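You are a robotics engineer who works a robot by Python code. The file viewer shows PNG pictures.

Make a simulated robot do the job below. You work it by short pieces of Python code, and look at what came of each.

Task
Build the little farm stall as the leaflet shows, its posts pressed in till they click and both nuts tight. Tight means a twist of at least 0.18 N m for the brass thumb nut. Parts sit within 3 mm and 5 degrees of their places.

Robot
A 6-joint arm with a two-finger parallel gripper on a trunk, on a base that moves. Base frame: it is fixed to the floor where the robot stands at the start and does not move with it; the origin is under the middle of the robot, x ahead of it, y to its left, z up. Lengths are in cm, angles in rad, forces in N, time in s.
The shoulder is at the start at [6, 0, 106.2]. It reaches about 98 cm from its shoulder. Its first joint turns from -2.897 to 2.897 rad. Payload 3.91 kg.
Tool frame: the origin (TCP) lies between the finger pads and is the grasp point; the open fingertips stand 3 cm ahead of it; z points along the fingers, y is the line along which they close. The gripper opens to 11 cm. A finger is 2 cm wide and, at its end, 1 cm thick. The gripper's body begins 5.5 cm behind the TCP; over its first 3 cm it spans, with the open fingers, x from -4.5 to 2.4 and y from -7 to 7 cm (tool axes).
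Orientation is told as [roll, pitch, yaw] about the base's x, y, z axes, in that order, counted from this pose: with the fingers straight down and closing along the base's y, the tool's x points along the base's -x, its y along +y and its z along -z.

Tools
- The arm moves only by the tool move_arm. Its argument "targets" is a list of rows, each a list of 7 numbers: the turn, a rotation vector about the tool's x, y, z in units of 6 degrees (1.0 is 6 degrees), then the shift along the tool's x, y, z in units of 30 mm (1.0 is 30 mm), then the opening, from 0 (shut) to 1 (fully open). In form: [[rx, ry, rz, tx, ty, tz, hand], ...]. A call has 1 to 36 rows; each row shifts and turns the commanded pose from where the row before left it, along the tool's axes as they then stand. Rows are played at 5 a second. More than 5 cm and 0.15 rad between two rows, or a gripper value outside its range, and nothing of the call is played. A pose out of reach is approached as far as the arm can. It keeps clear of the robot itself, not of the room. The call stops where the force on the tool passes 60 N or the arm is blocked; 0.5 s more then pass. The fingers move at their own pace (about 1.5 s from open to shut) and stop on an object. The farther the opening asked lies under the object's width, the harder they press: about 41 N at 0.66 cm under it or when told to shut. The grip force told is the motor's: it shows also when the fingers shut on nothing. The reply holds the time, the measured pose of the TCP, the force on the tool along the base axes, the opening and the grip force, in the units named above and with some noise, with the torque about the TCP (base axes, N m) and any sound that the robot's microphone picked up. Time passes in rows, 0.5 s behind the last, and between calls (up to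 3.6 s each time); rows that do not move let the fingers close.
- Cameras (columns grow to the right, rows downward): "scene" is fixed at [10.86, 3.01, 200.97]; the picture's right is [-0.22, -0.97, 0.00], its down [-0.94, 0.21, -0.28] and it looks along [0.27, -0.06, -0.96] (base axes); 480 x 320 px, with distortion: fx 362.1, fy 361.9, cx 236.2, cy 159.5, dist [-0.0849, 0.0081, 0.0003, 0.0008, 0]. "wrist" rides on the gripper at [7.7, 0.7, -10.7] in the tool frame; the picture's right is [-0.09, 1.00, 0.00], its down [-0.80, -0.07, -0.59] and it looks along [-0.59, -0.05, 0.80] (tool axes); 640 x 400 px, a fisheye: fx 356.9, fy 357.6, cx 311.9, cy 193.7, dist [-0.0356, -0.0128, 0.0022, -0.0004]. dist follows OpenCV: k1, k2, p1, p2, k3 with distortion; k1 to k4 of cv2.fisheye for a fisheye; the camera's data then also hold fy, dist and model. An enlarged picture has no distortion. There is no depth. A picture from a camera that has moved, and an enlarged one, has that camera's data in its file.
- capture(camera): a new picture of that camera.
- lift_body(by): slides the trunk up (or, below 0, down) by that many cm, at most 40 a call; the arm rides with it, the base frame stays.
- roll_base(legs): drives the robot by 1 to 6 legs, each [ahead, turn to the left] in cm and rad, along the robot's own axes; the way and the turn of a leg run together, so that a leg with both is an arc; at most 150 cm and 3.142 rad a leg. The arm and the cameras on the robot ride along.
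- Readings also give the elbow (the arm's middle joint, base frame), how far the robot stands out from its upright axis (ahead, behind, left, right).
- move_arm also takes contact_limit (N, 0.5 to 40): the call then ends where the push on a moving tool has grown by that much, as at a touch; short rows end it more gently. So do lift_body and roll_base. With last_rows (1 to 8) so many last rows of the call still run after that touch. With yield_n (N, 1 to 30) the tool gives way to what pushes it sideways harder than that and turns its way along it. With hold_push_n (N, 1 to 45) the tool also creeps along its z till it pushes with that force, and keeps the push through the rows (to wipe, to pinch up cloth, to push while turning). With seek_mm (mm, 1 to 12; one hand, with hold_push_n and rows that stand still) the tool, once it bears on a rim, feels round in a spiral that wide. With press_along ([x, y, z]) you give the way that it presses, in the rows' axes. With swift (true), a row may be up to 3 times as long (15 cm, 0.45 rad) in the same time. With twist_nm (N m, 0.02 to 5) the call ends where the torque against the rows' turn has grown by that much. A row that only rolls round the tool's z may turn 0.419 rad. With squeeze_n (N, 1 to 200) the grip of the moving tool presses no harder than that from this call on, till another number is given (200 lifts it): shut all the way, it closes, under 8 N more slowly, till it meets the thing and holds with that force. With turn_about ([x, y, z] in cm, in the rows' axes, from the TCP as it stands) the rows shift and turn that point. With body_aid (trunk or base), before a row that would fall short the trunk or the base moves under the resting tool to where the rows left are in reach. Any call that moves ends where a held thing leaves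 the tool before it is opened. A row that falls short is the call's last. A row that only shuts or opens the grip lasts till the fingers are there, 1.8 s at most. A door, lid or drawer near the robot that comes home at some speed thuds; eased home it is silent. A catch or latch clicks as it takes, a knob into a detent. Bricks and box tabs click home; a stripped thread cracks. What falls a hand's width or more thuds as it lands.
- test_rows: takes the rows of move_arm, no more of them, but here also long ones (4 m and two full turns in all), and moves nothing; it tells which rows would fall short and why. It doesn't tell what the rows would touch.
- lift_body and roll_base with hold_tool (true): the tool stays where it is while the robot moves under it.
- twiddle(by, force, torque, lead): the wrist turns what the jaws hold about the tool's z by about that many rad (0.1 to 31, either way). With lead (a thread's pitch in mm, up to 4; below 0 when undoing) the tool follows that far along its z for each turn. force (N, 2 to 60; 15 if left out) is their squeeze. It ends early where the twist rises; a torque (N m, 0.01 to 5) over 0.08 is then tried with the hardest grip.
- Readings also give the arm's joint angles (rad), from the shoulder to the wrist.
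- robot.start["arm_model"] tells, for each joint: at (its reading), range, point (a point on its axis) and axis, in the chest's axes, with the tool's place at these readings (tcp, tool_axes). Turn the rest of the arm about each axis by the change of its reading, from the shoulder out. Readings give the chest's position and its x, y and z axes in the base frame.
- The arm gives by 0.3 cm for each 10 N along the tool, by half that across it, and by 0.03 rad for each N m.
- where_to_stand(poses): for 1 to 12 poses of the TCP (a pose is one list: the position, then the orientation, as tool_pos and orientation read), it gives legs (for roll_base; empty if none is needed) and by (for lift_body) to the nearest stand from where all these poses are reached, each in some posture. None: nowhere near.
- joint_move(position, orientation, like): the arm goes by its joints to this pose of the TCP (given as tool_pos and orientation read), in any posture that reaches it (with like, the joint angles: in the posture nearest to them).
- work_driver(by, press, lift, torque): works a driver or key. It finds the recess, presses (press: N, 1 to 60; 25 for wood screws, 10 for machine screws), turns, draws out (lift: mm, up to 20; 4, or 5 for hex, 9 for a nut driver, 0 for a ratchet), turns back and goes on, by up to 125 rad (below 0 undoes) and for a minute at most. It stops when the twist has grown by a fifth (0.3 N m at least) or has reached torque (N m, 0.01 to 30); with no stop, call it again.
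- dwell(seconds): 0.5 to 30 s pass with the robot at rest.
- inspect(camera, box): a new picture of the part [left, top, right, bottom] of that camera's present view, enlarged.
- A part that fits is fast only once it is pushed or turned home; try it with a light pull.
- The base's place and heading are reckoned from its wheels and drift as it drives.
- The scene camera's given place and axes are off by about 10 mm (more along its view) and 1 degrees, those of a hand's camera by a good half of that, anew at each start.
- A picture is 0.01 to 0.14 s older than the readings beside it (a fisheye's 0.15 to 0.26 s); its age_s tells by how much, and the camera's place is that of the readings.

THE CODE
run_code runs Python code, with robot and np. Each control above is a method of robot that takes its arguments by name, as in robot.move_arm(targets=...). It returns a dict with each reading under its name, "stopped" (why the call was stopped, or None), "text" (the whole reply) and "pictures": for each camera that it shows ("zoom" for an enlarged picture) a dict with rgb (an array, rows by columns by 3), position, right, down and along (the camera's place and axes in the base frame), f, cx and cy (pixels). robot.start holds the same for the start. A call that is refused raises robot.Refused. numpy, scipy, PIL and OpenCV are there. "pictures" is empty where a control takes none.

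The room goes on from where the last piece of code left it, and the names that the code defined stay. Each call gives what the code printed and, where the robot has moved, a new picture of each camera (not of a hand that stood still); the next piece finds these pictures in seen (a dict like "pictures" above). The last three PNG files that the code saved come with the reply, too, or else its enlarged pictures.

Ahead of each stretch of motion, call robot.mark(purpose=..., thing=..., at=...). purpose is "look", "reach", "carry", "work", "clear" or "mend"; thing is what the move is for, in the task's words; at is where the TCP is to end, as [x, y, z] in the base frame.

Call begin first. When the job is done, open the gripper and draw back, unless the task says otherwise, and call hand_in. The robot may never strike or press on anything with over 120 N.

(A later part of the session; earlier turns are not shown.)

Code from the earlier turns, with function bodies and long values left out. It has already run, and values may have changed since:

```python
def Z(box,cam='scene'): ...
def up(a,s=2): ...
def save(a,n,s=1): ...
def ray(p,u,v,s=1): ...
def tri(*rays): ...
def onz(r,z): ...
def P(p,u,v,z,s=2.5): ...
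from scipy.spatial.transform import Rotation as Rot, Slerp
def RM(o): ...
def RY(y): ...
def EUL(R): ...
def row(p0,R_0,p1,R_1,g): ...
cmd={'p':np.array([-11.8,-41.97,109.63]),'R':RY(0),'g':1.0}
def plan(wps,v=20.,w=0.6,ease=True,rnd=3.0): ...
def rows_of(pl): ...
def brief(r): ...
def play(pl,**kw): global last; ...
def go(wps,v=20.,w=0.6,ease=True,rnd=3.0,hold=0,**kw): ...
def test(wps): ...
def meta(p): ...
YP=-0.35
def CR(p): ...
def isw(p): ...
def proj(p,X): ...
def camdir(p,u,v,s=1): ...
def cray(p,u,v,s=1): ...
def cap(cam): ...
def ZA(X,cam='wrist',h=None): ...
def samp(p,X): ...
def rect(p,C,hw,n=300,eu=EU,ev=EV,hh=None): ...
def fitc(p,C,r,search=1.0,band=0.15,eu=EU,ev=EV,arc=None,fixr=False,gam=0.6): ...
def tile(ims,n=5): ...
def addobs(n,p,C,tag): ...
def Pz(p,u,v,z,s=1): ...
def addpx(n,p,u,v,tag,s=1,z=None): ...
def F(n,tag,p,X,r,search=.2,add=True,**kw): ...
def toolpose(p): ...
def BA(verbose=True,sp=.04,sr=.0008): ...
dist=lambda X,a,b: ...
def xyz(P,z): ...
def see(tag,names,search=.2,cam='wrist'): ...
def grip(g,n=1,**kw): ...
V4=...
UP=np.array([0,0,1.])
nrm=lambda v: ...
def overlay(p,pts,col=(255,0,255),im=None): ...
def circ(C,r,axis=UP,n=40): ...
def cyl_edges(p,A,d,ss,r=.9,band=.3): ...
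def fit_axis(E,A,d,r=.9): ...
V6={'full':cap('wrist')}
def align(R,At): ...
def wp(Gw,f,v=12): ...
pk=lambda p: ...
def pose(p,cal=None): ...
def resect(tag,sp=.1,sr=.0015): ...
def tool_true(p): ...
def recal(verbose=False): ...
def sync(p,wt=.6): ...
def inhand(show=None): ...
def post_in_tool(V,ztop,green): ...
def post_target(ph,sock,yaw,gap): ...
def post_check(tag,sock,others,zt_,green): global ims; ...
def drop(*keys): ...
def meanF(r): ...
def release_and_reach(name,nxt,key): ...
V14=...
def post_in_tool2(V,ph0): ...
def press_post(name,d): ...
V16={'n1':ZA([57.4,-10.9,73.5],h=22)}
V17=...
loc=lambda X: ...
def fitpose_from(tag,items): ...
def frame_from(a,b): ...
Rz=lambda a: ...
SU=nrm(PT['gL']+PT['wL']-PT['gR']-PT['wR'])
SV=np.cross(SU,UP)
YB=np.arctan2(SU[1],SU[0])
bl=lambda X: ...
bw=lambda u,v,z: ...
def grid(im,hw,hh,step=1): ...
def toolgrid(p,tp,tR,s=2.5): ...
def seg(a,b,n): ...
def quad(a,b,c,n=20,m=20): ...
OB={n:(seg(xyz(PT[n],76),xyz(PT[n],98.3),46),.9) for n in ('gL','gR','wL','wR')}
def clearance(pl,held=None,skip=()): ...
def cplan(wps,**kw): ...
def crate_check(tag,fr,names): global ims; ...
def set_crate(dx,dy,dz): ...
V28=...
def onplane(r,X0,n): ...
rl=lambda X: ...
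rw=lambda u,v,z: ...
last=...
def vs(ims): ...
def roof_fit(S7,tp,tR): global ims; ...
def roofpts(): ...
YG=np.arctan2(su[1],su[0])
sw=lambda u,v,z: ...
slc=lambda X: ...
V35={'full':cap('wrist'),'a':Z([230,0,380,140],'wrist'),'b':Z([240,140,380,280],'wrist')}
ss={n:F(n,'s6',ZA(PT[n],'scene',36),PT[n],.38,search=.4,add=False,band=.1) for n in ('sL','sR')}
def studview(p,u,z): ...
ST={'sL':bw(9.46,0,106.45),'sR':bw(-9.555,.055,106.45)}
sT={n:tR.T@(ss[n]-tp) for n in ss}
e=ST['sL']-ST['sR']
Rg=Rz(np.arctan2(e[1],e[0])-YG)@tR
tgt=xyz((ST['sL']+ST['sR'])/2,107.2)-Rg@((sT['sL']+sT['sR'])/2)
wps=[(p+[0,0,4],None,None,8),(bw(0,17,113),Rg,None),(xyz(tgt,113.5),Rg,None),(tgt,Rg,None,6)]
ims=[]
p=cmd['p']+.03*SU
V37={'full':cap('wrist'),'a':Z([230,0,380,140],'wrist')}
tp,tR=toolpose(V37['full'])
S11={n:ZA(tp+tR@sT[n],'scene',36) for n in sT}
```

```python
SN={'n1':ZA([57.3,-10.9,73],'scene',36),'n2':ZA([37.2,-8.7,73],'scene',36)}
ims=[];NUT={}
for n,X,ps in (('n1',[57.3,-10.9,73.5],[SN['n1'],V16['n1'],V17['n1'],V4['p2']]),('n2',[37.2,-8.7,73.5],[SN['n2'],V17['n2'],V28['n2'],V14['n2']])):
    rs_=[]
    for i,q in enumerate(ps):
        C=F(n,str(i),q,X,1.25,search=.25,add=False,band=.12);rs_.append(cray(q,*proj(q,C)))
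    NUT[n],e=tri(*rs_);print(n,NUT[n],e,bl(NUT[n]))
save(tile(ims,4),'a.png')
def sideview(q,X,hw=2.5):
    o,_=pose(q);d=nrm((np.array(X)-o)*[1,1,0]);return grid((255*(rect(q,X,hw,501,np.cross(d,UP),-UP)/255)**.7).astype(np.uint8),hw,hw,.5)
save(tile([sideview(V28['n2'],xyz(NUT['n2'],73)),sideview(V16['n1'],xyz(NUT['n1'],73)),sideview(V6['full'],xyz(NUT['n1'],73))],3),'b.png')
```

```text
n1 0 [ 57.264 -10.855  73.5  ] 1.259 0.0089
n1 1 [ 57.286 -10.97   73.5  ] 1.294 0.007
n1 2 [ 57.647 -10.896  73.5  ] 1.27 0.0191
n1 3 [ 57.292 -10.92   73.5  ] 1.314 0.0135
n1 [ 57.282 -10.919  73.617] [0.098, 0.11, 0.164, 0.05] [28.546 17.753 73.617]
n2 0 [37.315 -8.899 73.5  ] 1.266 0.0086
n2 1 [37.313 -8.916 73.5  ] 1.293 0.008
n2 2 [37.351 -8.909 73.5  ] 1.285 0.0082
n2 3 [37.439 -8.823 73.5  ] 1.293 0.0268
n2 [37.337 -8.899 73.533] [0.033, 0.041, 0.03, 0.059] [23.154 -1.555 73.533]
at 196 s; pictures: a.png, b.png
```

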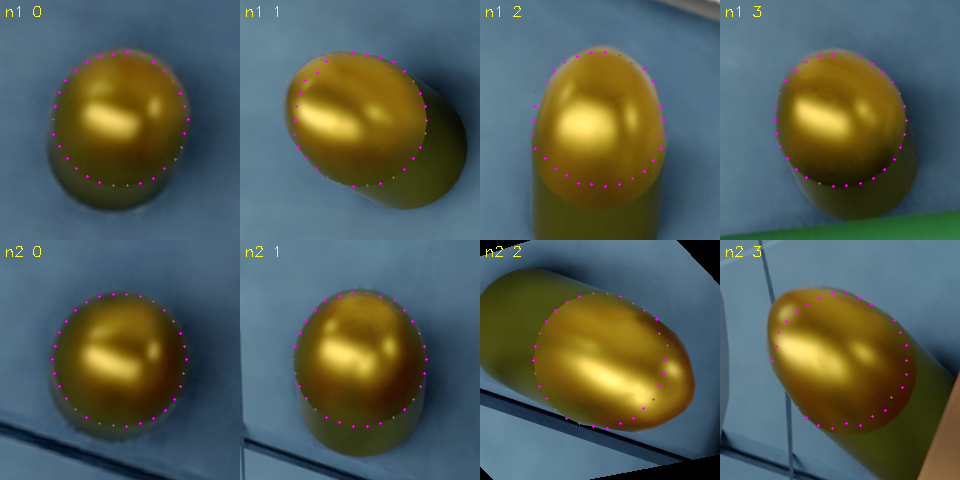

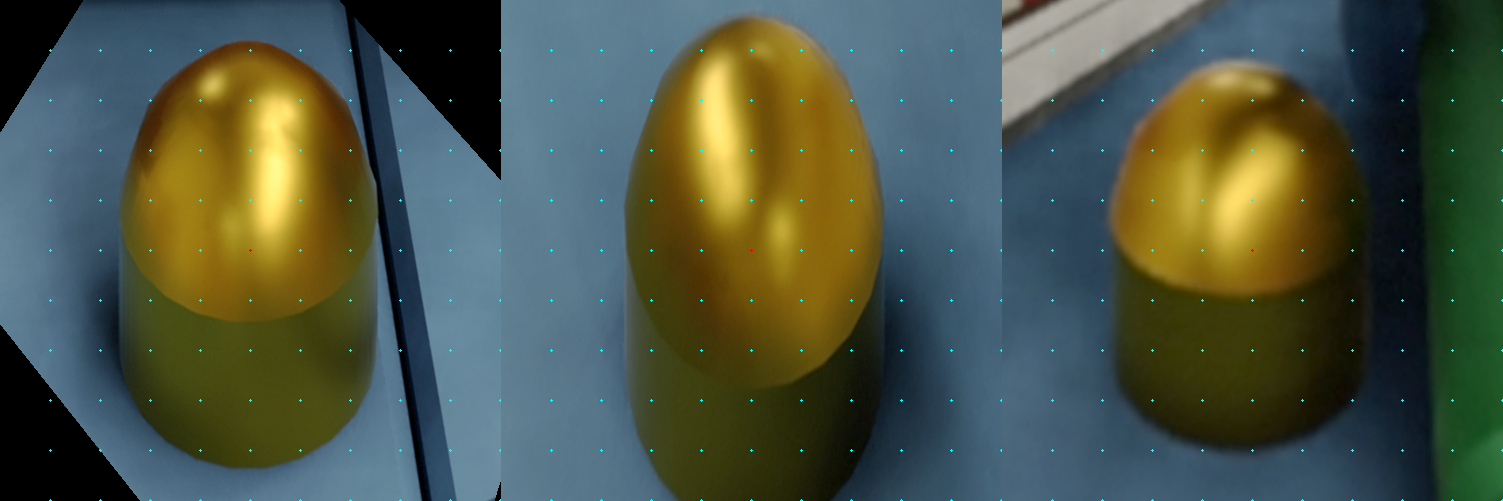

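```python
NUT={'n1':np.array([57.28,-10.91,73.5]),'n2':np.array([37.33,-8.90,73.5])}
OB['sign']=(quad(bw(-5.5,0,105.5),bw(5.5,0,105.5),bw(-5.5,0,108.6),12,4),.5)
cmd['p']=(cmd['p']+toolpose(V37['full'])[0])/2-[0,0,.2]
p=cmd['p'].copy();TN=xyz(NUT['n1'],75.25)
wps=[(xyz(p,115),None,.33,10),(bw(22,14,111),RY(-.7),.4),(xyz(TN,95),RY(YP),.42),(xyz(TN,81),None,.42,14)]
clearance(cplan(wps)[22:])
if test(wps+[(TN,None)]):
    robot.mark(purpose='clear',thing='sign',at=xyz(p,115).tolist())
    r=grip(.3,2)
    robot.mark(purpose='reach',thing='brass thumb nut',at=TN.tolist())
    r=go(wps,v=20,w=.7,rnd=2.5,hold=2)
    V38={'full':cap('wrist'),'n':ZA(NUT['n1'])};tp,tR=toolpose(V38['full']);print(tp,EUL(tR))
    ims=[];C=F('n1','v38',V38['n'],NUT['n1'],1.29,search=.4,add=False,band=.1);print(tR.T@(C-tp),C-tp)
    S12={'sL':ZA(bw(9.5,0,105.5),'scene',36),'sR':ZA(bw(-9.5,0,105.5),'scene',36),'all':Z([258,112,398,222])}
    save(tile([studview(S12[n],u,z) for z in (105.5,106.5) for n,u in (('sL',9.5),('sR',-9.5))],4),'b.png',1.2);save(S12['all']['rgb'],'c.png',2.5);save(ims[0],'a.png')
```

```text
clear {'gL': (7.0, 'f2'), 'gR': (23.3, 'f2'), 'wL': (17.0, 'f2'), 'wR': (23.5, 'f2'), 'leaflet': (5.2, 'f1'), 'shelf': (5.5, 'body'), 'plate': (8.0, 'f2'), 'redc': (17.8, 'body'), 'grnc': (21.3, 'cam'), 'roof': (5.4, 'f2'), 'sign': (1.8, 'f2')}
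every row is in reach
cmd [ 30.439 -31.299 108.985] [-0.003 -0.003 -1.94 ]
t 196.5 pos [30.55, -31.3, 109.13] ori [-0.002, -0.011, -1.943] F [-0.3, -0.7, 0.4] M [0.01, 0.07, 0.01] w 3.32 ff 0.1 
   q [1.031, -0.021, 0.0, 2.157, -0.01, 1.002, 0.918] trunk [-48.7, 12.3] stop None ['mean force: [-0.37, 0.08, 0.26]', "joints allow a turn about the tool's z of: [2.094, -3.84]"]
cmd [ 57.28 -10.91  81.  ] [ 0.    0.   -0.35]
t 201.8 pos [57.23, -11.08, 81.05] ori [-0.007, -0.002, -0.355] F [-0.9, -1.2, 0.5] M [-0.04, 0.02, 0.02] w 4.48 ff 0.0 
   q [0.236, 0.705, 0.0, 2.039, -0.019, 0.396, 0.14] trunk [-48.7, 12.3] stop None ['mean force: [-0.19, 0.06, 0.06]', "joints allow a turn about the tool's z of: [2.793, -3.142]"]
[ 57.321 -11.068  80.969] [-0.007 -0.002 -0.356]
n1 v38 [ 57.398 -10.932  73.5  ] 1.292 0.006
[-0.011  0.209  7.467] [ 0.076  0.136 -7.469]
at 202 s; pictures: scene, wrist, b.png, c.png, a.png
```

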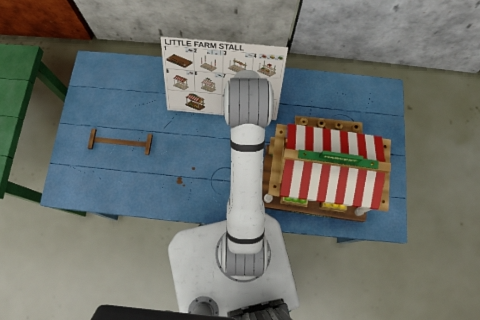

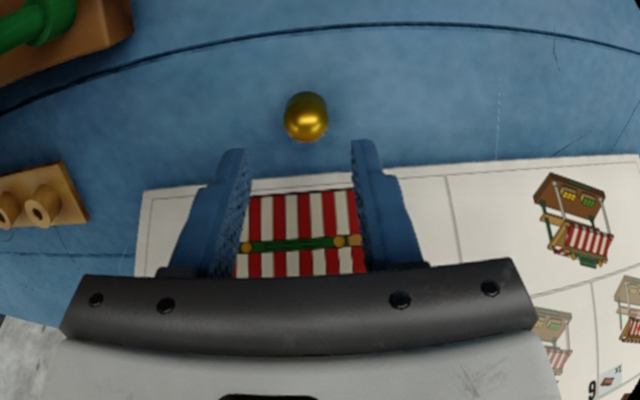

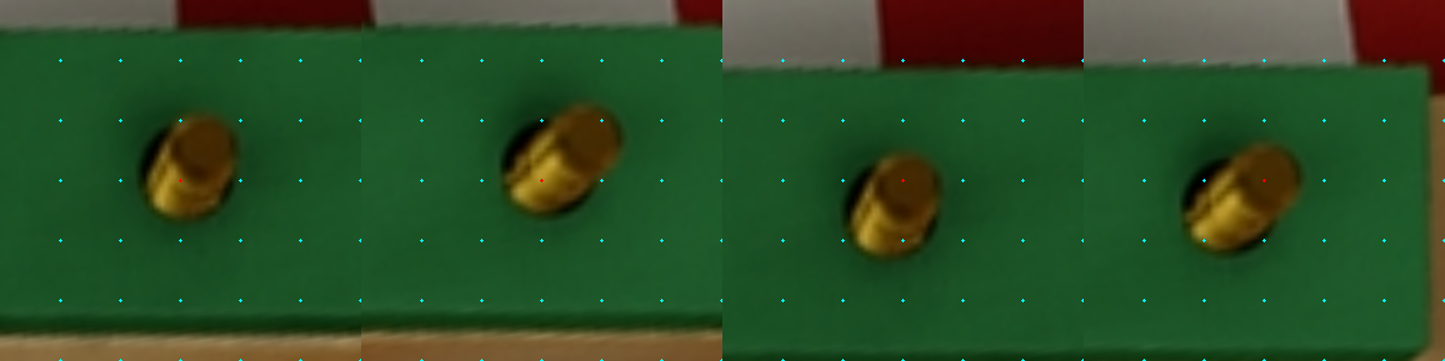

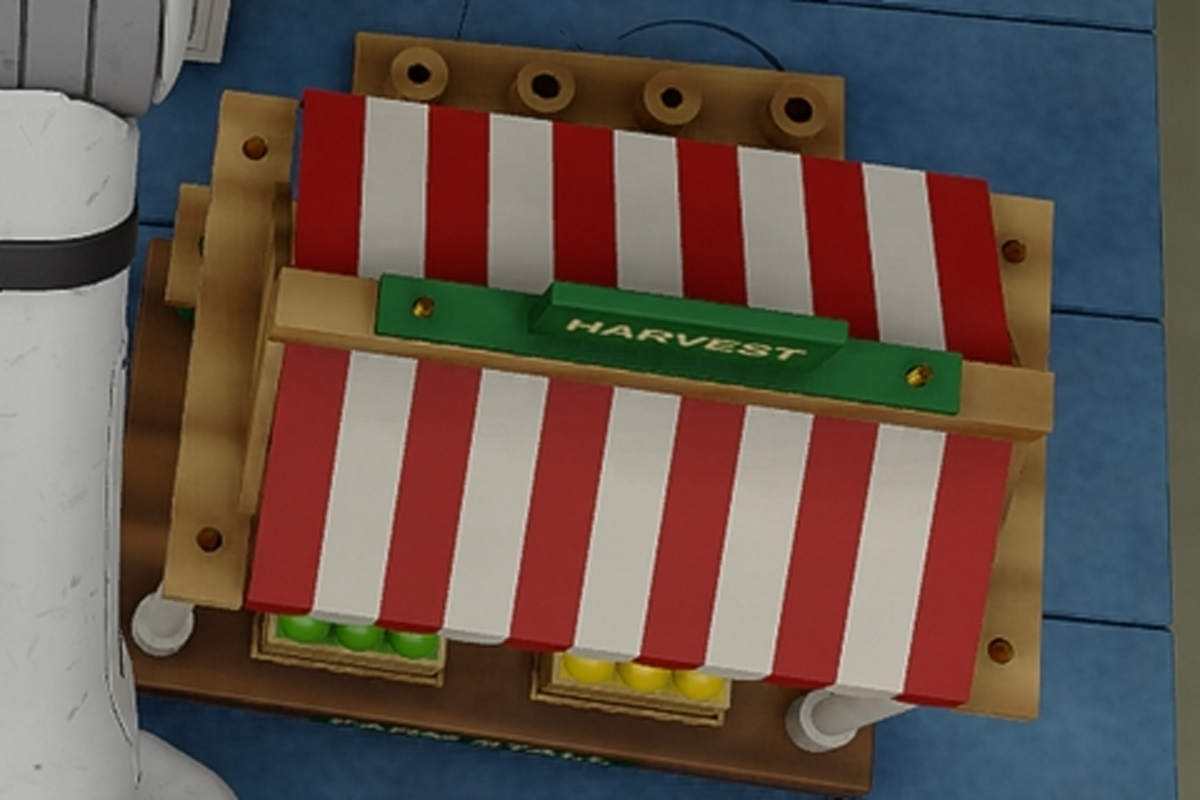

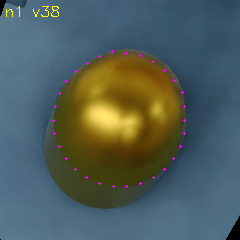

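```python
cmd['R']=Rot.from_rotvec([-.003,0,-.003]).as_matrix()@cmd['R'];cmd['p']=cmd['p']-[.07,.13,.03]
r=go([(xyz(TN,77.5),RY(YP),None,7),(TN,None,None,4)],rnd=0)
r=grip(0.1,2)
V39={'full':cap('wrist'),'n':Z([240,115,360,235],'wrist')};tp,tR=toolpose(V39['full']);print(tp,EUL(tR))
def nut_in_hand(p):
    global ims
    tp,tR=tool_true(p);ims=[];out=[]
    for z_ in (1.75,3.22):
        C=F('nut',str(z_),p,tp+tR@np.array([0,0,z_]),1.29,search=.25,add=False,band=.1,eu=tR[:,1],ev=-tR[:,0],arc=(-np.pi+.3,-.3),fixr=True);out.append(tR.T@(C-tp))
    print(out);return out
nh=nut_in_hand(V39['n']);save(tile(ims,2),'a.png',1.5);save(V39['n']['rgb'],'b.png')
```

```text
cmd [ 57.28 -10.91  75.25] [ 0.    0.   -0.35]
t 203.8 pos [57.33, -10.91, 75.13] ori [0.001, 0.0, -0.351] F [0.8, -0.2, -0.3] M [0.01, -0.02, 0.02] w 4.48 ff 0.0 
   q [0.236, 0.841, 0.0, 2.009, 0.003, 0.293, 0.11] trunk [-48.7, 12.3] stop None ["joints allow a turn about the tool's z of: [2.793, -3.142]"]
cmd [ 57.28 -10.91  75.25] [ 0.    0.   -0.35]
t 204.8 pos [57.38, -10.89, 75.26] ori [-0.001, 0.0, -0.351] F [0.2, 0.7, -0.5] M [0.02, 0.01, -0.03] w 2.49 ff 40.8 
   q [0.236, 0.84, 0.0, 2.007, 0.003, 0.295, 0.11] trunk [-48.7, 12.3] stop None ['mean force: [0.03, -0.17, 0.15]', "joints allow a turn about the tool's z of: [2.793, -3.142]"]
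[ 57.367 -10.797  75.167] [ 0.     0.    -0.348]
nut 1.75 [ 57.387 -10.795  73.417] 1.29 0.0035
nut 3.22 [ 57.432 -10.813  71.947] 1.29 0.0035
[array([-0.019,  0.009,  1.75 ]), array([-0.068,  0.007,  3.22 ])]
at 205 s; pictures: scene, wrist, a.png, b.png
```

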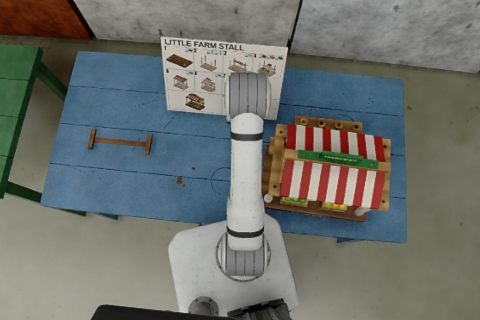

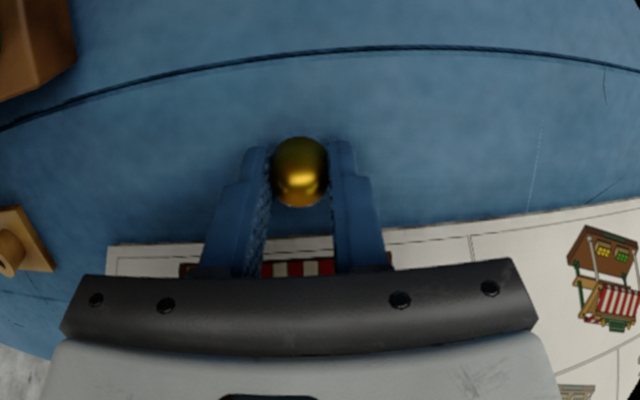

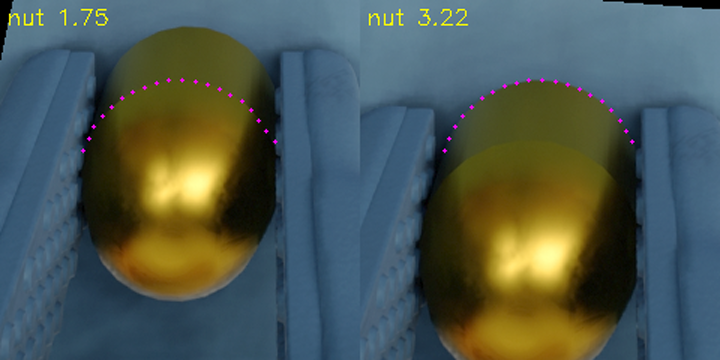

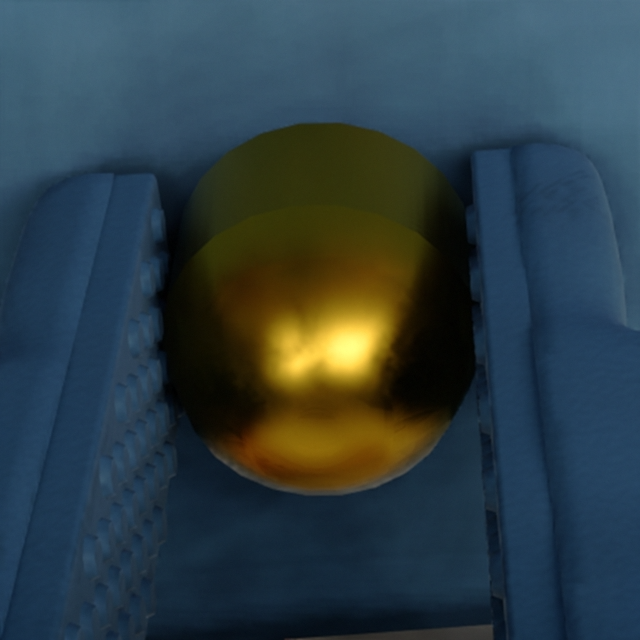

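```python
ST={'sL':bw(9.44,0,106.5),'sR':bw(-9.56,.05,106.5)}
p=cmd['p'].copy();tgt=ST['sR']+[0,0,6.2]
wps=[(p+[0,0,4],None,None,8),(bw(26,16,104),RY(.2),None),(bw(14,10,116),RY(.7),None),(xyz(tgt,116),RY(YB),None),(tgt,None,None,7)]
if clearance(cplan(wps),(2.6,[-1.3,-1.3,.5],[1.3,1.3,3.2]))>1.5 and test(wps+[(xyz(tgt,108),None)]):
    robot.mark(purpose='carry',thing='brass thumb nut',at=xyz(tgt,109.3).tolist())
    r=go(wps,v=19,rnd=3,hold=2)
def stud_check(n):
    global ims
    V={'full':cap('wrist'),'n':Z([240,115,360,235],'wrist'),'s':Z([248,50,358,160],'wrist'),'e':Z([240,0,380,130],'wrist')};tp,tR=tool_true(V['full']);print(tp,EUL(tR),bl(tp))
    nh=nut_in_hand(V['n']);u=bl(ST[n])[0];sg=np.sign(tR[:,0]@SU)
    save(vs([grid(rect(V['s'],xyz(ST[n]+sg*2*SU,z),3,1201,-SU,-SV,1.5 if z<106 else .75),3,1.5 if z<106 else .75,.5) for z in (105.55,106.5)]),'a.png');save(V['s']['rgb'],'b.png')
    return V,tp,tR
V40,tp,tR=stud_check('sR')
```

```text
clear {'gL': (6.0, 'cam'), 'gR': (12.8, 'f2'), 'wL': (15.9, 'cam'), 'wR': (12.9, 'f1'), 'leaflet': (2.7, 'held'), 'shelf': (4.9, 'body'), 'plate': (7.1, 'body'), 'redc': (17.3, 'body'), 'grnc': (19.3, 'cam'), 'roof': (4.6, 'held'), 'sign': (2.4, 'held')}
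every row is in reach
cmd [ 26.903 -39.946 112.7  ] [0.    0.    1.198]
t 210.5 pos [27.17, -39.93, 112.81] ori [0.002, 0.002, 1.201] F [-0.1, 0.0, -0.8] M [0.02, -0.02, -0.01] w 2.49 ff 41.0 
   q [1.206, 0.096, 0.0, 1.915, -0.003, 1.131, -2.402] trunk [-48.7, 12.3] stop None ['mean force: [-0.35, 0.26, -1.1]', "joints allow a turn about the tool's z of: [5.411, -0.524]"]
[ 27.119 -39.883 112.776] [-0.001  0.002  1.199] [ -9.422   0.228 112.776]
nut 1.75 [ 27.115 -39.865 111.026] 1.29 0.0037
nut 3.22 [ 27.135 -39.83  109.556] 1.29 0.0038
[array([-0.019,  0.012,  1.75 ]), array([-0.061,  0.007,  3.22 ])]
at 211 s; pictures: scene, wrist, a.png, b.png
```

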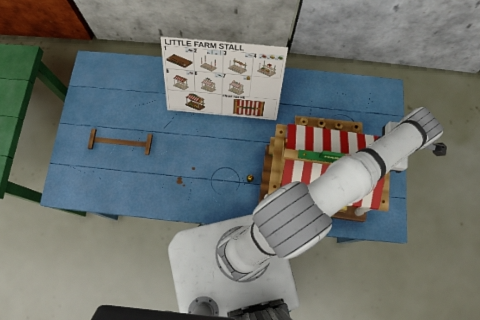

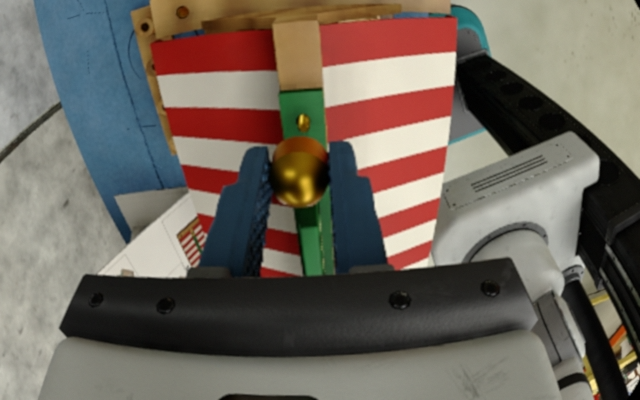

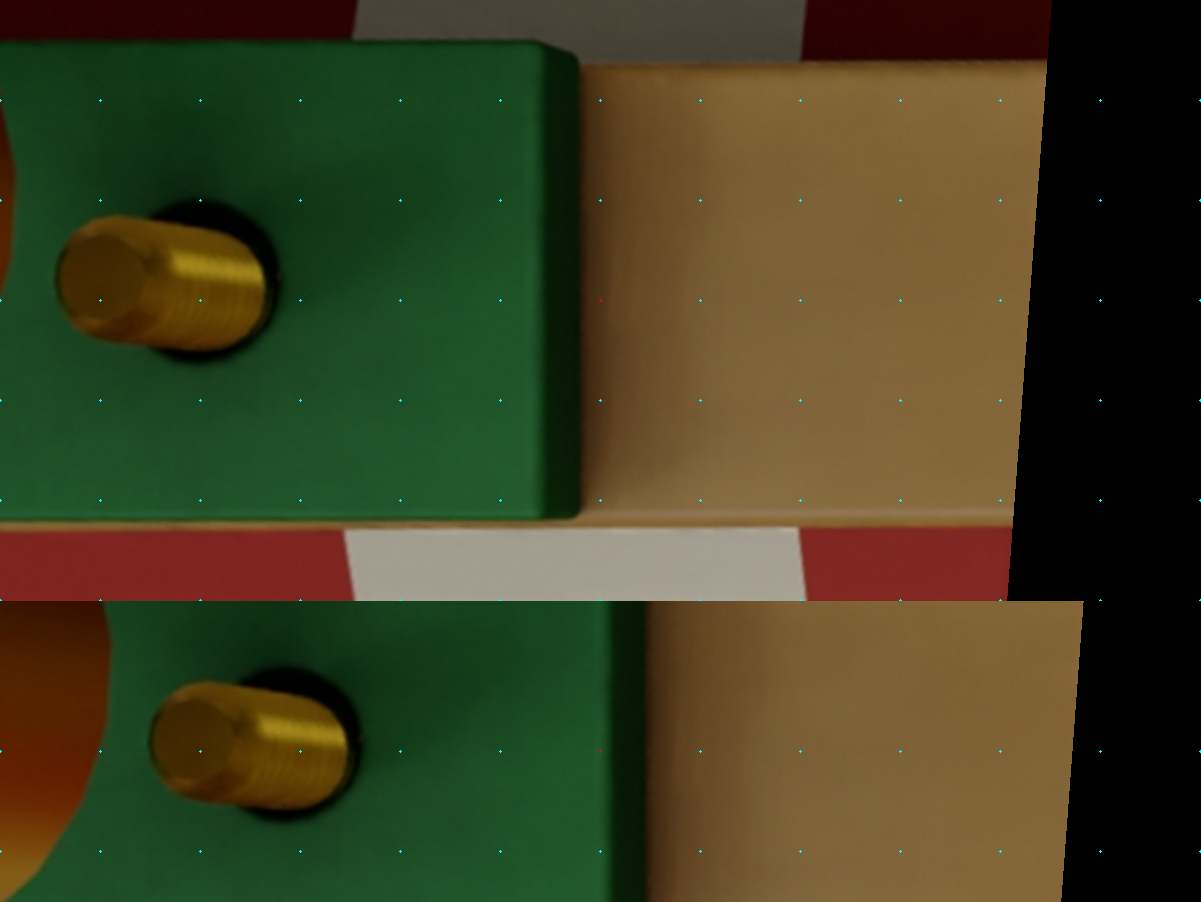

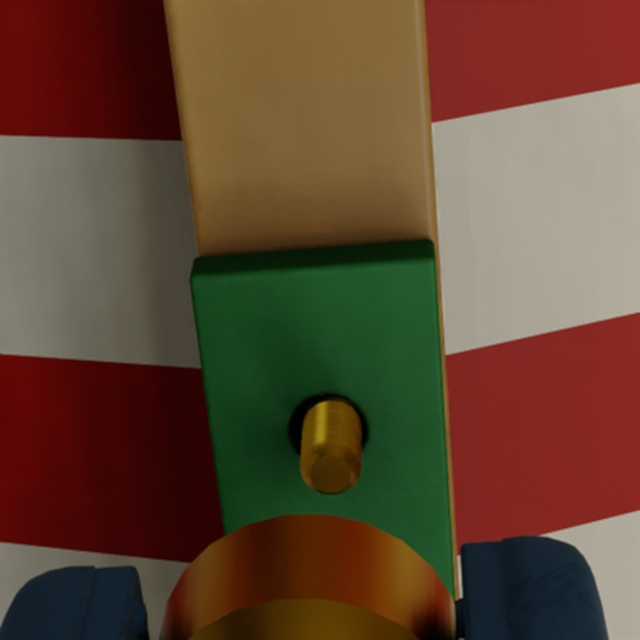

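```python
p=cmd['p']-.13*SU-.13*SV
r=go([(p+[0,0,-1],None,None,4),(p+[0,0,-2.85],None,None,4)],rnd=.2,hold=2)
V41,tp,tR=stud_check('sR')
```

```text
cmd [ 26.735 -40.02  109.85 ] [0.    0.    1.198]
t 212.4 pos [27.03, -39.98, 109.95] ori [0.002, 0.002, 1.201] F [-0.8, 0.8, -1.3] M [-0.02, 0.0, 0.02] w 2.49 ff 41.1 
   q [1.211, 0.122, 0.0, 1.965, -0.003, 1.054, -2.409] trunk [-48.7, 12.3] stop None ['mean force: [0.32, -0.11, -0.71]', "joints allow a turn about the tool's z of: [5.411, -0.524]"]
[ 26.9   -39.968 109.901] [0.002 0.002 1.199] [ -9.58    0.055 109.901]
nut 1.75 [ 26.894 -39.949 108.151] 1.29 0.0034
nut 3.22 [ 26.904 -39.916 106.681] 1.29 0.0036
[array([-0.019,  0.009,  1.75 ]), array([-0.057,  0.008,  3.22 ])]
at 212 s; pictures: scene, wrist, a.png, b.png
```

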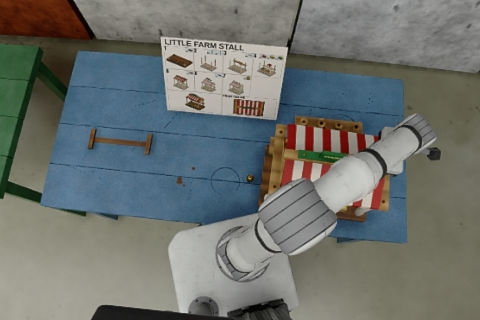

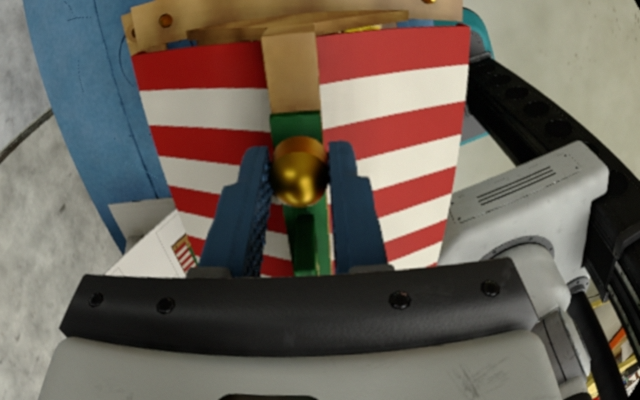

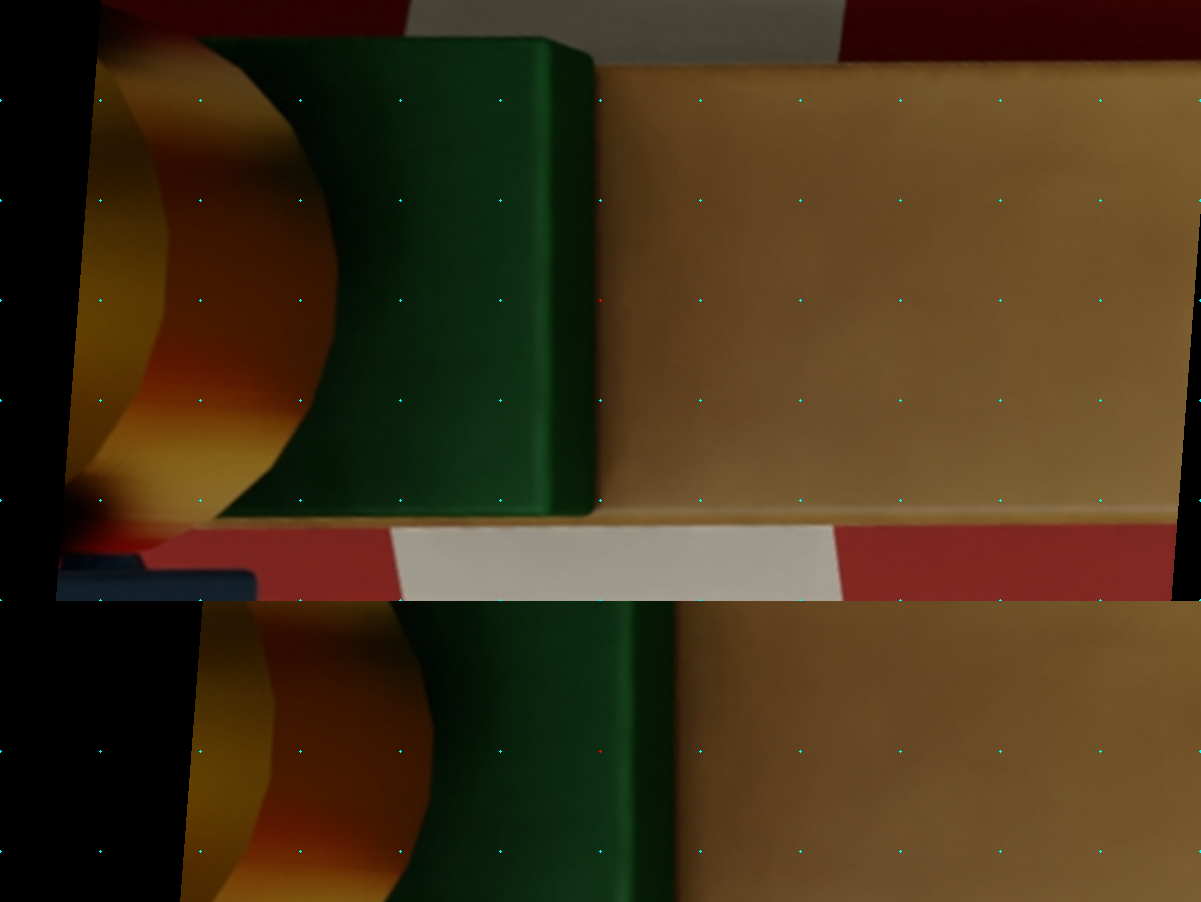

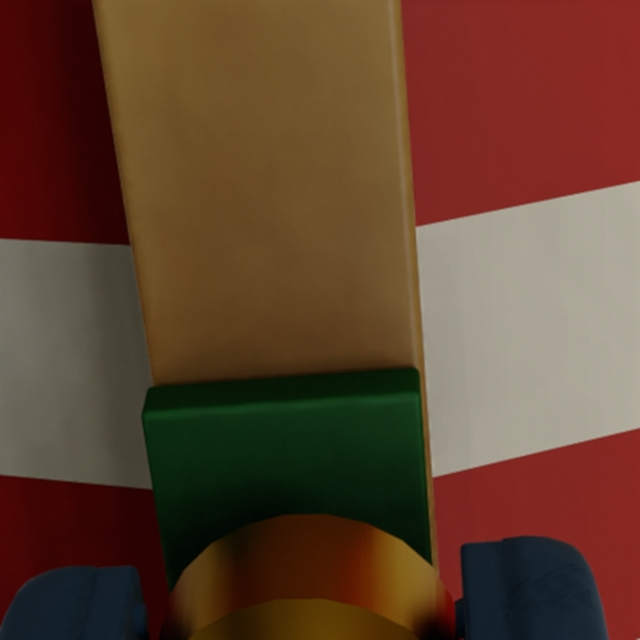

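```python
p=cmd['p']+.06*SV-.01*SU;pc=p.copy()
r=go([(p+[0,0,-.1],None,None,.5),(p+[0,0,-1.0],None,None,.8)],rnd=0,ease=False,hold=2,contact_limit=4)
V42,tp,tR=stud_check('sR')
```

```text
cmd [ 26.787 -40.051 108.85 ] [0.    0.    1.198]
t 214.4 pos [26.91, -40.0, 109.26] ori [0.002, 0.002, 1.201] F [-0.6, 0.4, 0.6] M [0.05, -0.01, -0.04] w 2.49 ff 40.7 
   q [1.213, 0.131, 0.0, 1.976, -0.002, 1.035, -2.409] trunk [-48.7, 12.3] stop stopped in row 8: the force on the tool changed by as much as was asked; the commanded pose now lies on the row's line, as far along as the tool got ["joints allow a turn about the tool's z of: [5.411, -0.524]", "stopped in row 8: the force on the tool changed by as much as was asked; the commanded pose now lies on the row's line, as far along as the tool got"]
[ 26.984 -39.935 109.233] [0.001 0.002 1.2  ] [ -9.52    0.122 109.233]
nut 1.75 [ 26.98  -39.917 107.483] 1.29 0.0037
nut 3.22 [ 26.994 -39.881 106.013] 1.29 0.004
[array([-0.019,  0.009,  1.75 ]), array([-0.061,  0.006,  3.22 ])]
at 214 s; pictures: scene, wrist, a.png, b.png
```

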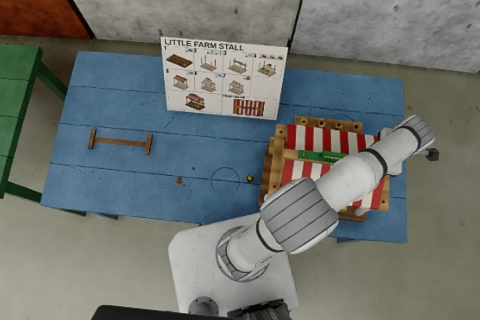

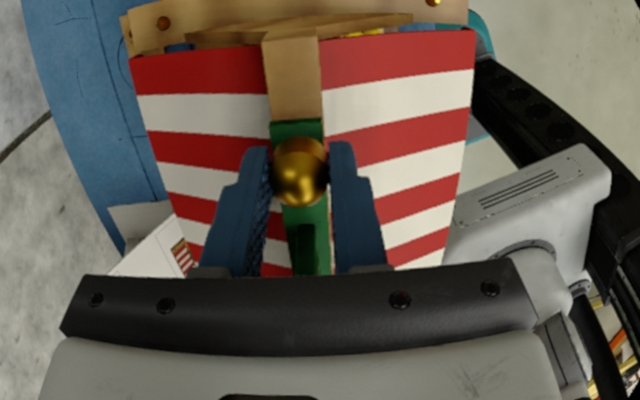

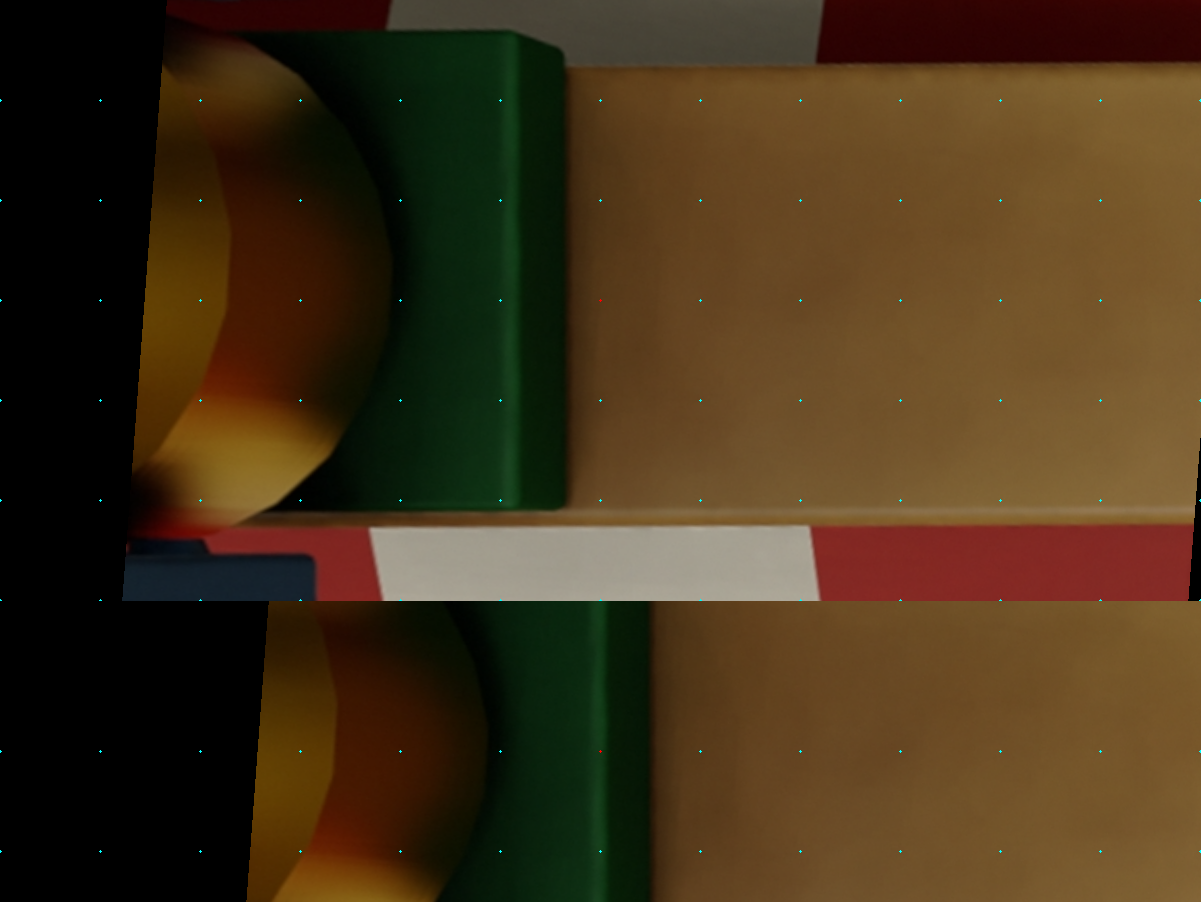

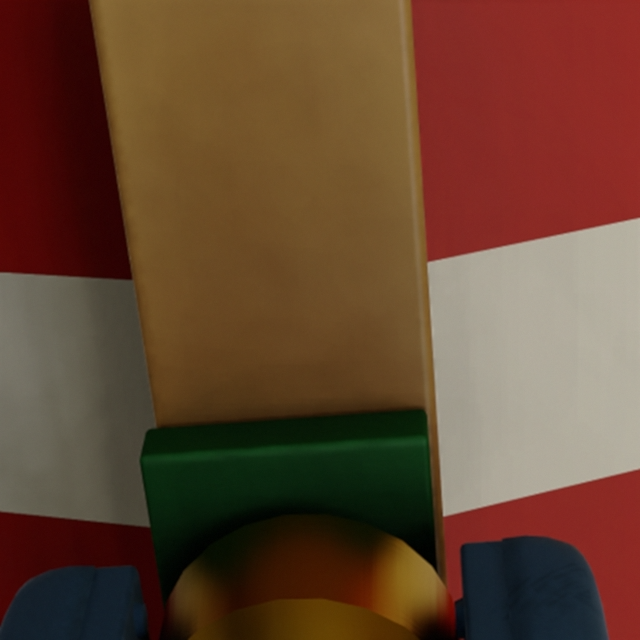

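```python
def spin(ang,step=.38,**kw):
    global last
    n=int(np.ceil(abs(ang)/step))+1;w_=np.ones(n);w_[0]=w_[-1]=.5;w_*=ang/w_.sum()
    r=robot.move_arm(targets=[[0,0,float(a_/np.radians(6)),0,0,0,cmd['g']] for a_ in w_]+[[0,0,0,0,0,0,cmd['g']]]*2,**kw);last=r;brief(r)
    done=ang if not r['stopped'] else None
    cmd['R']=cmd['R']@Rz(ang) if done else RY(r['orientation'][2]);cmd['p']=np.array(r['tool_pos'])
    return r
robot.mark(purpose='work',thing='brass thumb nut',at=xyz(ST['sR'],108.7).tolist())
r=spin(5.2,hold_push_n=4,twist_nm=.15)
V43={'full':cap('wrist'),'n':Z([240,115,360,235],'wrist')};tp,tR=toolpose(V43['full']);print(bl(tp),EUL(tR));nut_in_hand(V43['n']);save(V43['n']['rgb'],'a.png')
```

```text
t 218.2 pos [26.96, -40.03, 109.17] ori [0.0, 0.002, 2.281] F [1.8, 0.0, 6.3] M [0.06, -0.03, 0.02] w 2.49 ff 41.0 
   q [1.213, 0.133, 0.0, 1.976, 0.002, 1.031, 2.789] trunk [-48.7, 12.3] stop None ['mean force: [1.77, -0.95, 3.55]', "joints allow a turn about the tool's z of: [0.175, -5.76]"]
[ -9.528   0.138 109.25 ] [-0.003  0.002  2.282]
nut 1.75 [ 26.985 -39.941 107.5  ] 1.29 0.0042
nut 3.22 [ 26.965 -39.907 106.03 ] 1.29 0.0038
[array([-0.016,  0.007,  1.75 ]), array([-0.058,  0.004,  3.22 ])]
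at 218 s; pictures: scene, wrist, a.png
```

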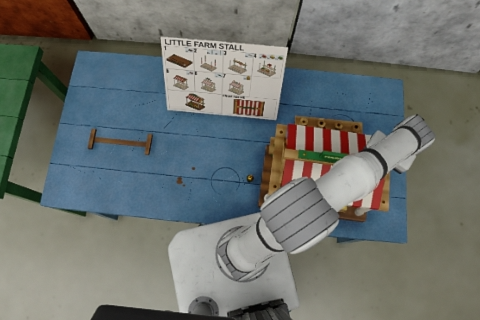

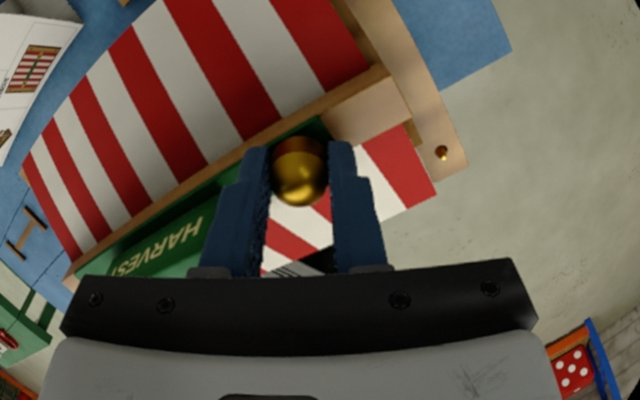

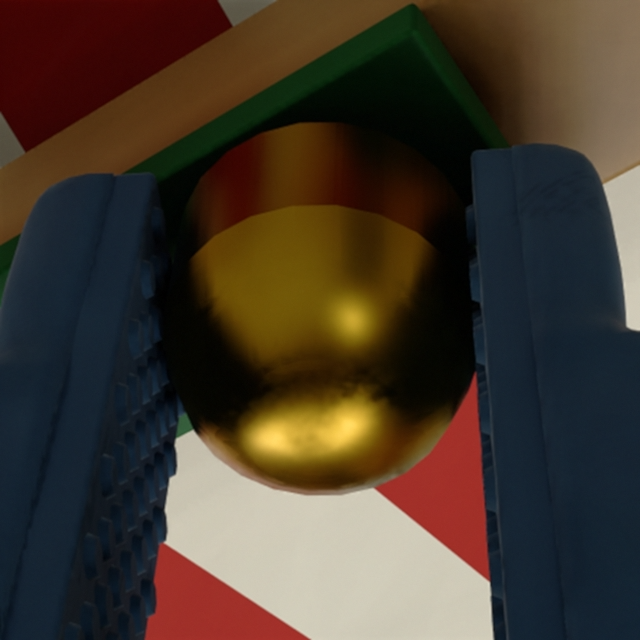

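```python
p=cmd['p'].copy()
r=go([(p+[0,0,.33],None,None)],v=1,ease=False,hold=3)
```

```text
cmd [ 26.96 -40.03 109.5 ] [0.    0.    2.281]
t 219.3 pos [27.01, -40.16, 109.3] ori [0.002, 0.004, 2.283] F [-0.5, -0.2, -3.3] M [-0.02, 0.0, -0.04] w 2.49 ff 41.2 
   q [1.213, 0.129, 0.0, 1.976, 0.0, 1.033, 2.789] trunk [-48.7, 12.3] stop None ['mean force: [0.48, 0.66, -2.89]', "joints allow a turn about the tool's z of: [0.175, -5.76]"]
at 219 s; pictures: scene, wrist
```

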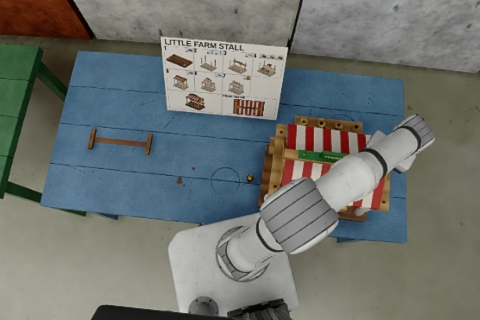

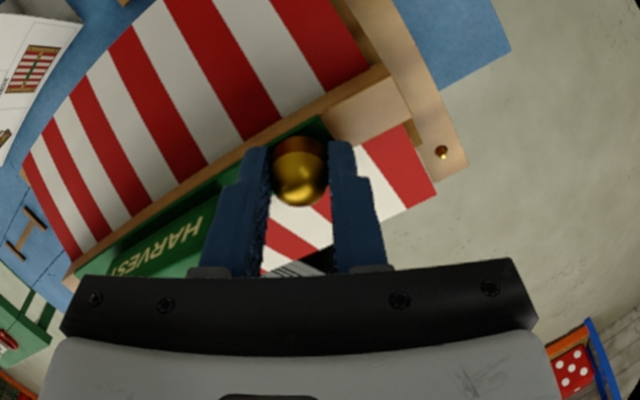

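```python
r=go([(cmd['p']+[0,0,-.17],None,None)],v=1,ease=False)
last=r=robot.twiddle(by=31,force=15,torque=.26,lead=1.0);print(r['text'])
V44={'full':cap('wrist'),'n':Z([230,105,370,245],'wrist')};tp,tR=toolpose(V44['full']);print(bl(tp),EUL(tR));nut_in_hand(V44['n']);save(V44['n']['rgb'],'a.png')
```

```text
cmd [ 26.96 -40.03 109.33] [0.    0.    2.281]
t 219.7 pos [26.86, -40.17, 109.15] ori [0.001, 0.004, 2.283] F [0.9, 0.3, 0.9] M [0.0, -0.01, -0.05] w 2.49 ff 40.9 
   q [1.215, 0.131, 0.0, 1.977, 0.002, 1.031, 2.786] trunk [-48.7, 12.3] stop None ["joints allow a turn about the tool's z of: [0.175, -5.76]"]
t: 283.9
tool_pos: [27.01, -40.11, 108.82]
orientation: [0.001, -0.001, -1.129]
contact_force: [1.2, 0.4, 0.4]
mean force: [0.18, 0.22, 0.05]
ft_torque: [0.01, 0.01, -0.02]
grip_width: 3.99
finger_force: 0.1
joint angles: [1.215, 0.134, 0.0, 1.981, 0.0, 1.025, -0.084]
elbow: [15.34, -8.83, 145.09]
trunk travel left (down, up): [-48.7, 12.3]
robot x, y, heading: [5.99, 0.08, 0.001]
stands out: [27.0, 26.0, 26.3, 45.4]
chest position: [6.09, -0.16, 106.05]
chest axes: [[1.0, 0.0011, 0.0], [-0.0011, 1.0, 0.0], [0.0, 0.0, 1.0]]
fingers rolled: 20.036
strokes: 10
stopped: the twist at the wrist rose to the torque asked for
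[ -9.68    0.074 108.963] [ 0.    -0.003 -1.13 ]
nut 1.75 [ 26.841 -39.931 107.212] 1.29 0.0038
nut 3.22 [ 26.848 -39.979 105.742] 1.29 0.0031
[array([0.146, 0.021, 1.75 ]), array([0.104, 0.007, 3.22 ])]
at 284 s; pictures: scene, wrist, a.png
```

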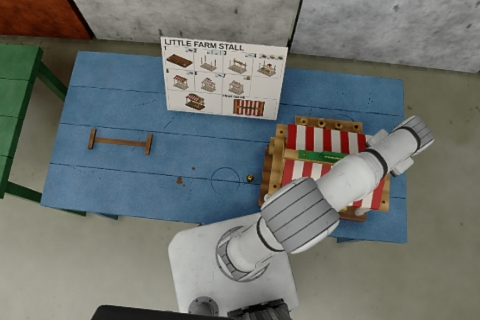

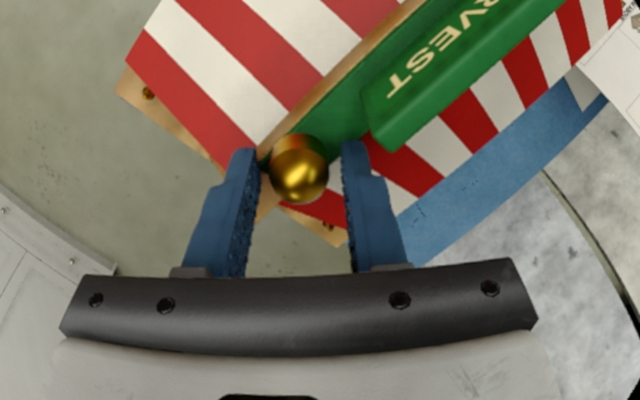

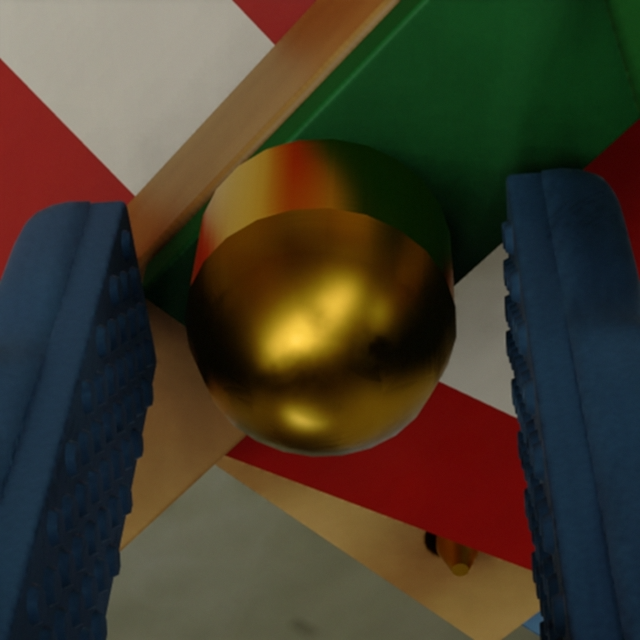

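```python
robot.mark(purpose='clear',thing='brass thumb nut',at=xyz(ST['sR'],115.9).tolist())
last=r=robot.lift_body(by=7);brief(r)
V45={'full':cap('wrist'),'s':Z([248,40,358,150],'wrist')};tp,tR=toolpose(V45['full']);print(tp,EUL(tR))
cmd['p']=(tp+np.array(r['tool_pos']))/2;cmd['R']=RY((EUL(tR)[2]+r['orientation'][2])/2);cmd['g']=.363
save(V45['s']['rgb'],'a.png')
TN=xyz(NUT['n2'],75.25);Y2=YB-np.pi/2
OB['nut1']=(seg(xyz(ST['sR'],106),xyz(ST['sR'],107),2),1.3)
wps=[(bw(10,3,117),None,.4),(bw(29,3,112),RY(-.6),.42),(bw(29,2,86),RY(Y2),.42),(TN+[0,0,4]+1.5*SU+.8*SV,None,.42,9)]
clearance(cplan(wps));clearance([(TN,RY(Y2),.42)]);test(wps+[(TN+[0,0,2.8],None),(TN,None)])
```

```text
t 285.4 pos [26.96, -40.04, 115.79] ori [0.001, -0.001, -1.129] F [0.4, 0.6, 0.5] M [0.01, -0.01, 0.0] w 3.99 ff 0.1 
   q [1.215, 0.134, 0.0, 1.983, 0.0, 1.025, -0.084] trunk [-55.7, 5.3] stop None []
[ 26.942 -39.962 115.952] [ 0.    -0.002 -1.129]
clear {'gL': (4.0, 'body'), 'gR': (16.6, 'f1'), 'wL': (4.7, 'body'), 'wR': (15.3, 'f2'), 'leaflet': (21.2, 'f1'), 'shelf': (1.7, 'body'), 'plate': (1.6, 'f2'), 'redc': (13.6, 'body'), 'grnc': (8.1, 'body'), 'roof': (2.0, 'wrist'), 'sign': (4.0, 'f1'), 'nut1': (4.7, 'f2')}
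clear {'gL': (4.7, 'body'), 'gR': (31.7, 'body'), 'wL': (3.6, 'body'), 'wR': (31.6, 'body'), 'leaflet': (20.3, 'box'), 'shelf': (2.4, 'body'), 'plate': (-0.1, 'f2'), 'redc': (12.5, 'body'), 'grnc': (5.1, 'body'), 'roof': (0.5, 'wrist'), 'sign': (13.3, 'wrist'), 'nut1': (27.0, 'wrist')}
every row is in reach
at 285 s; pictures: scene, wrist, a.png
```

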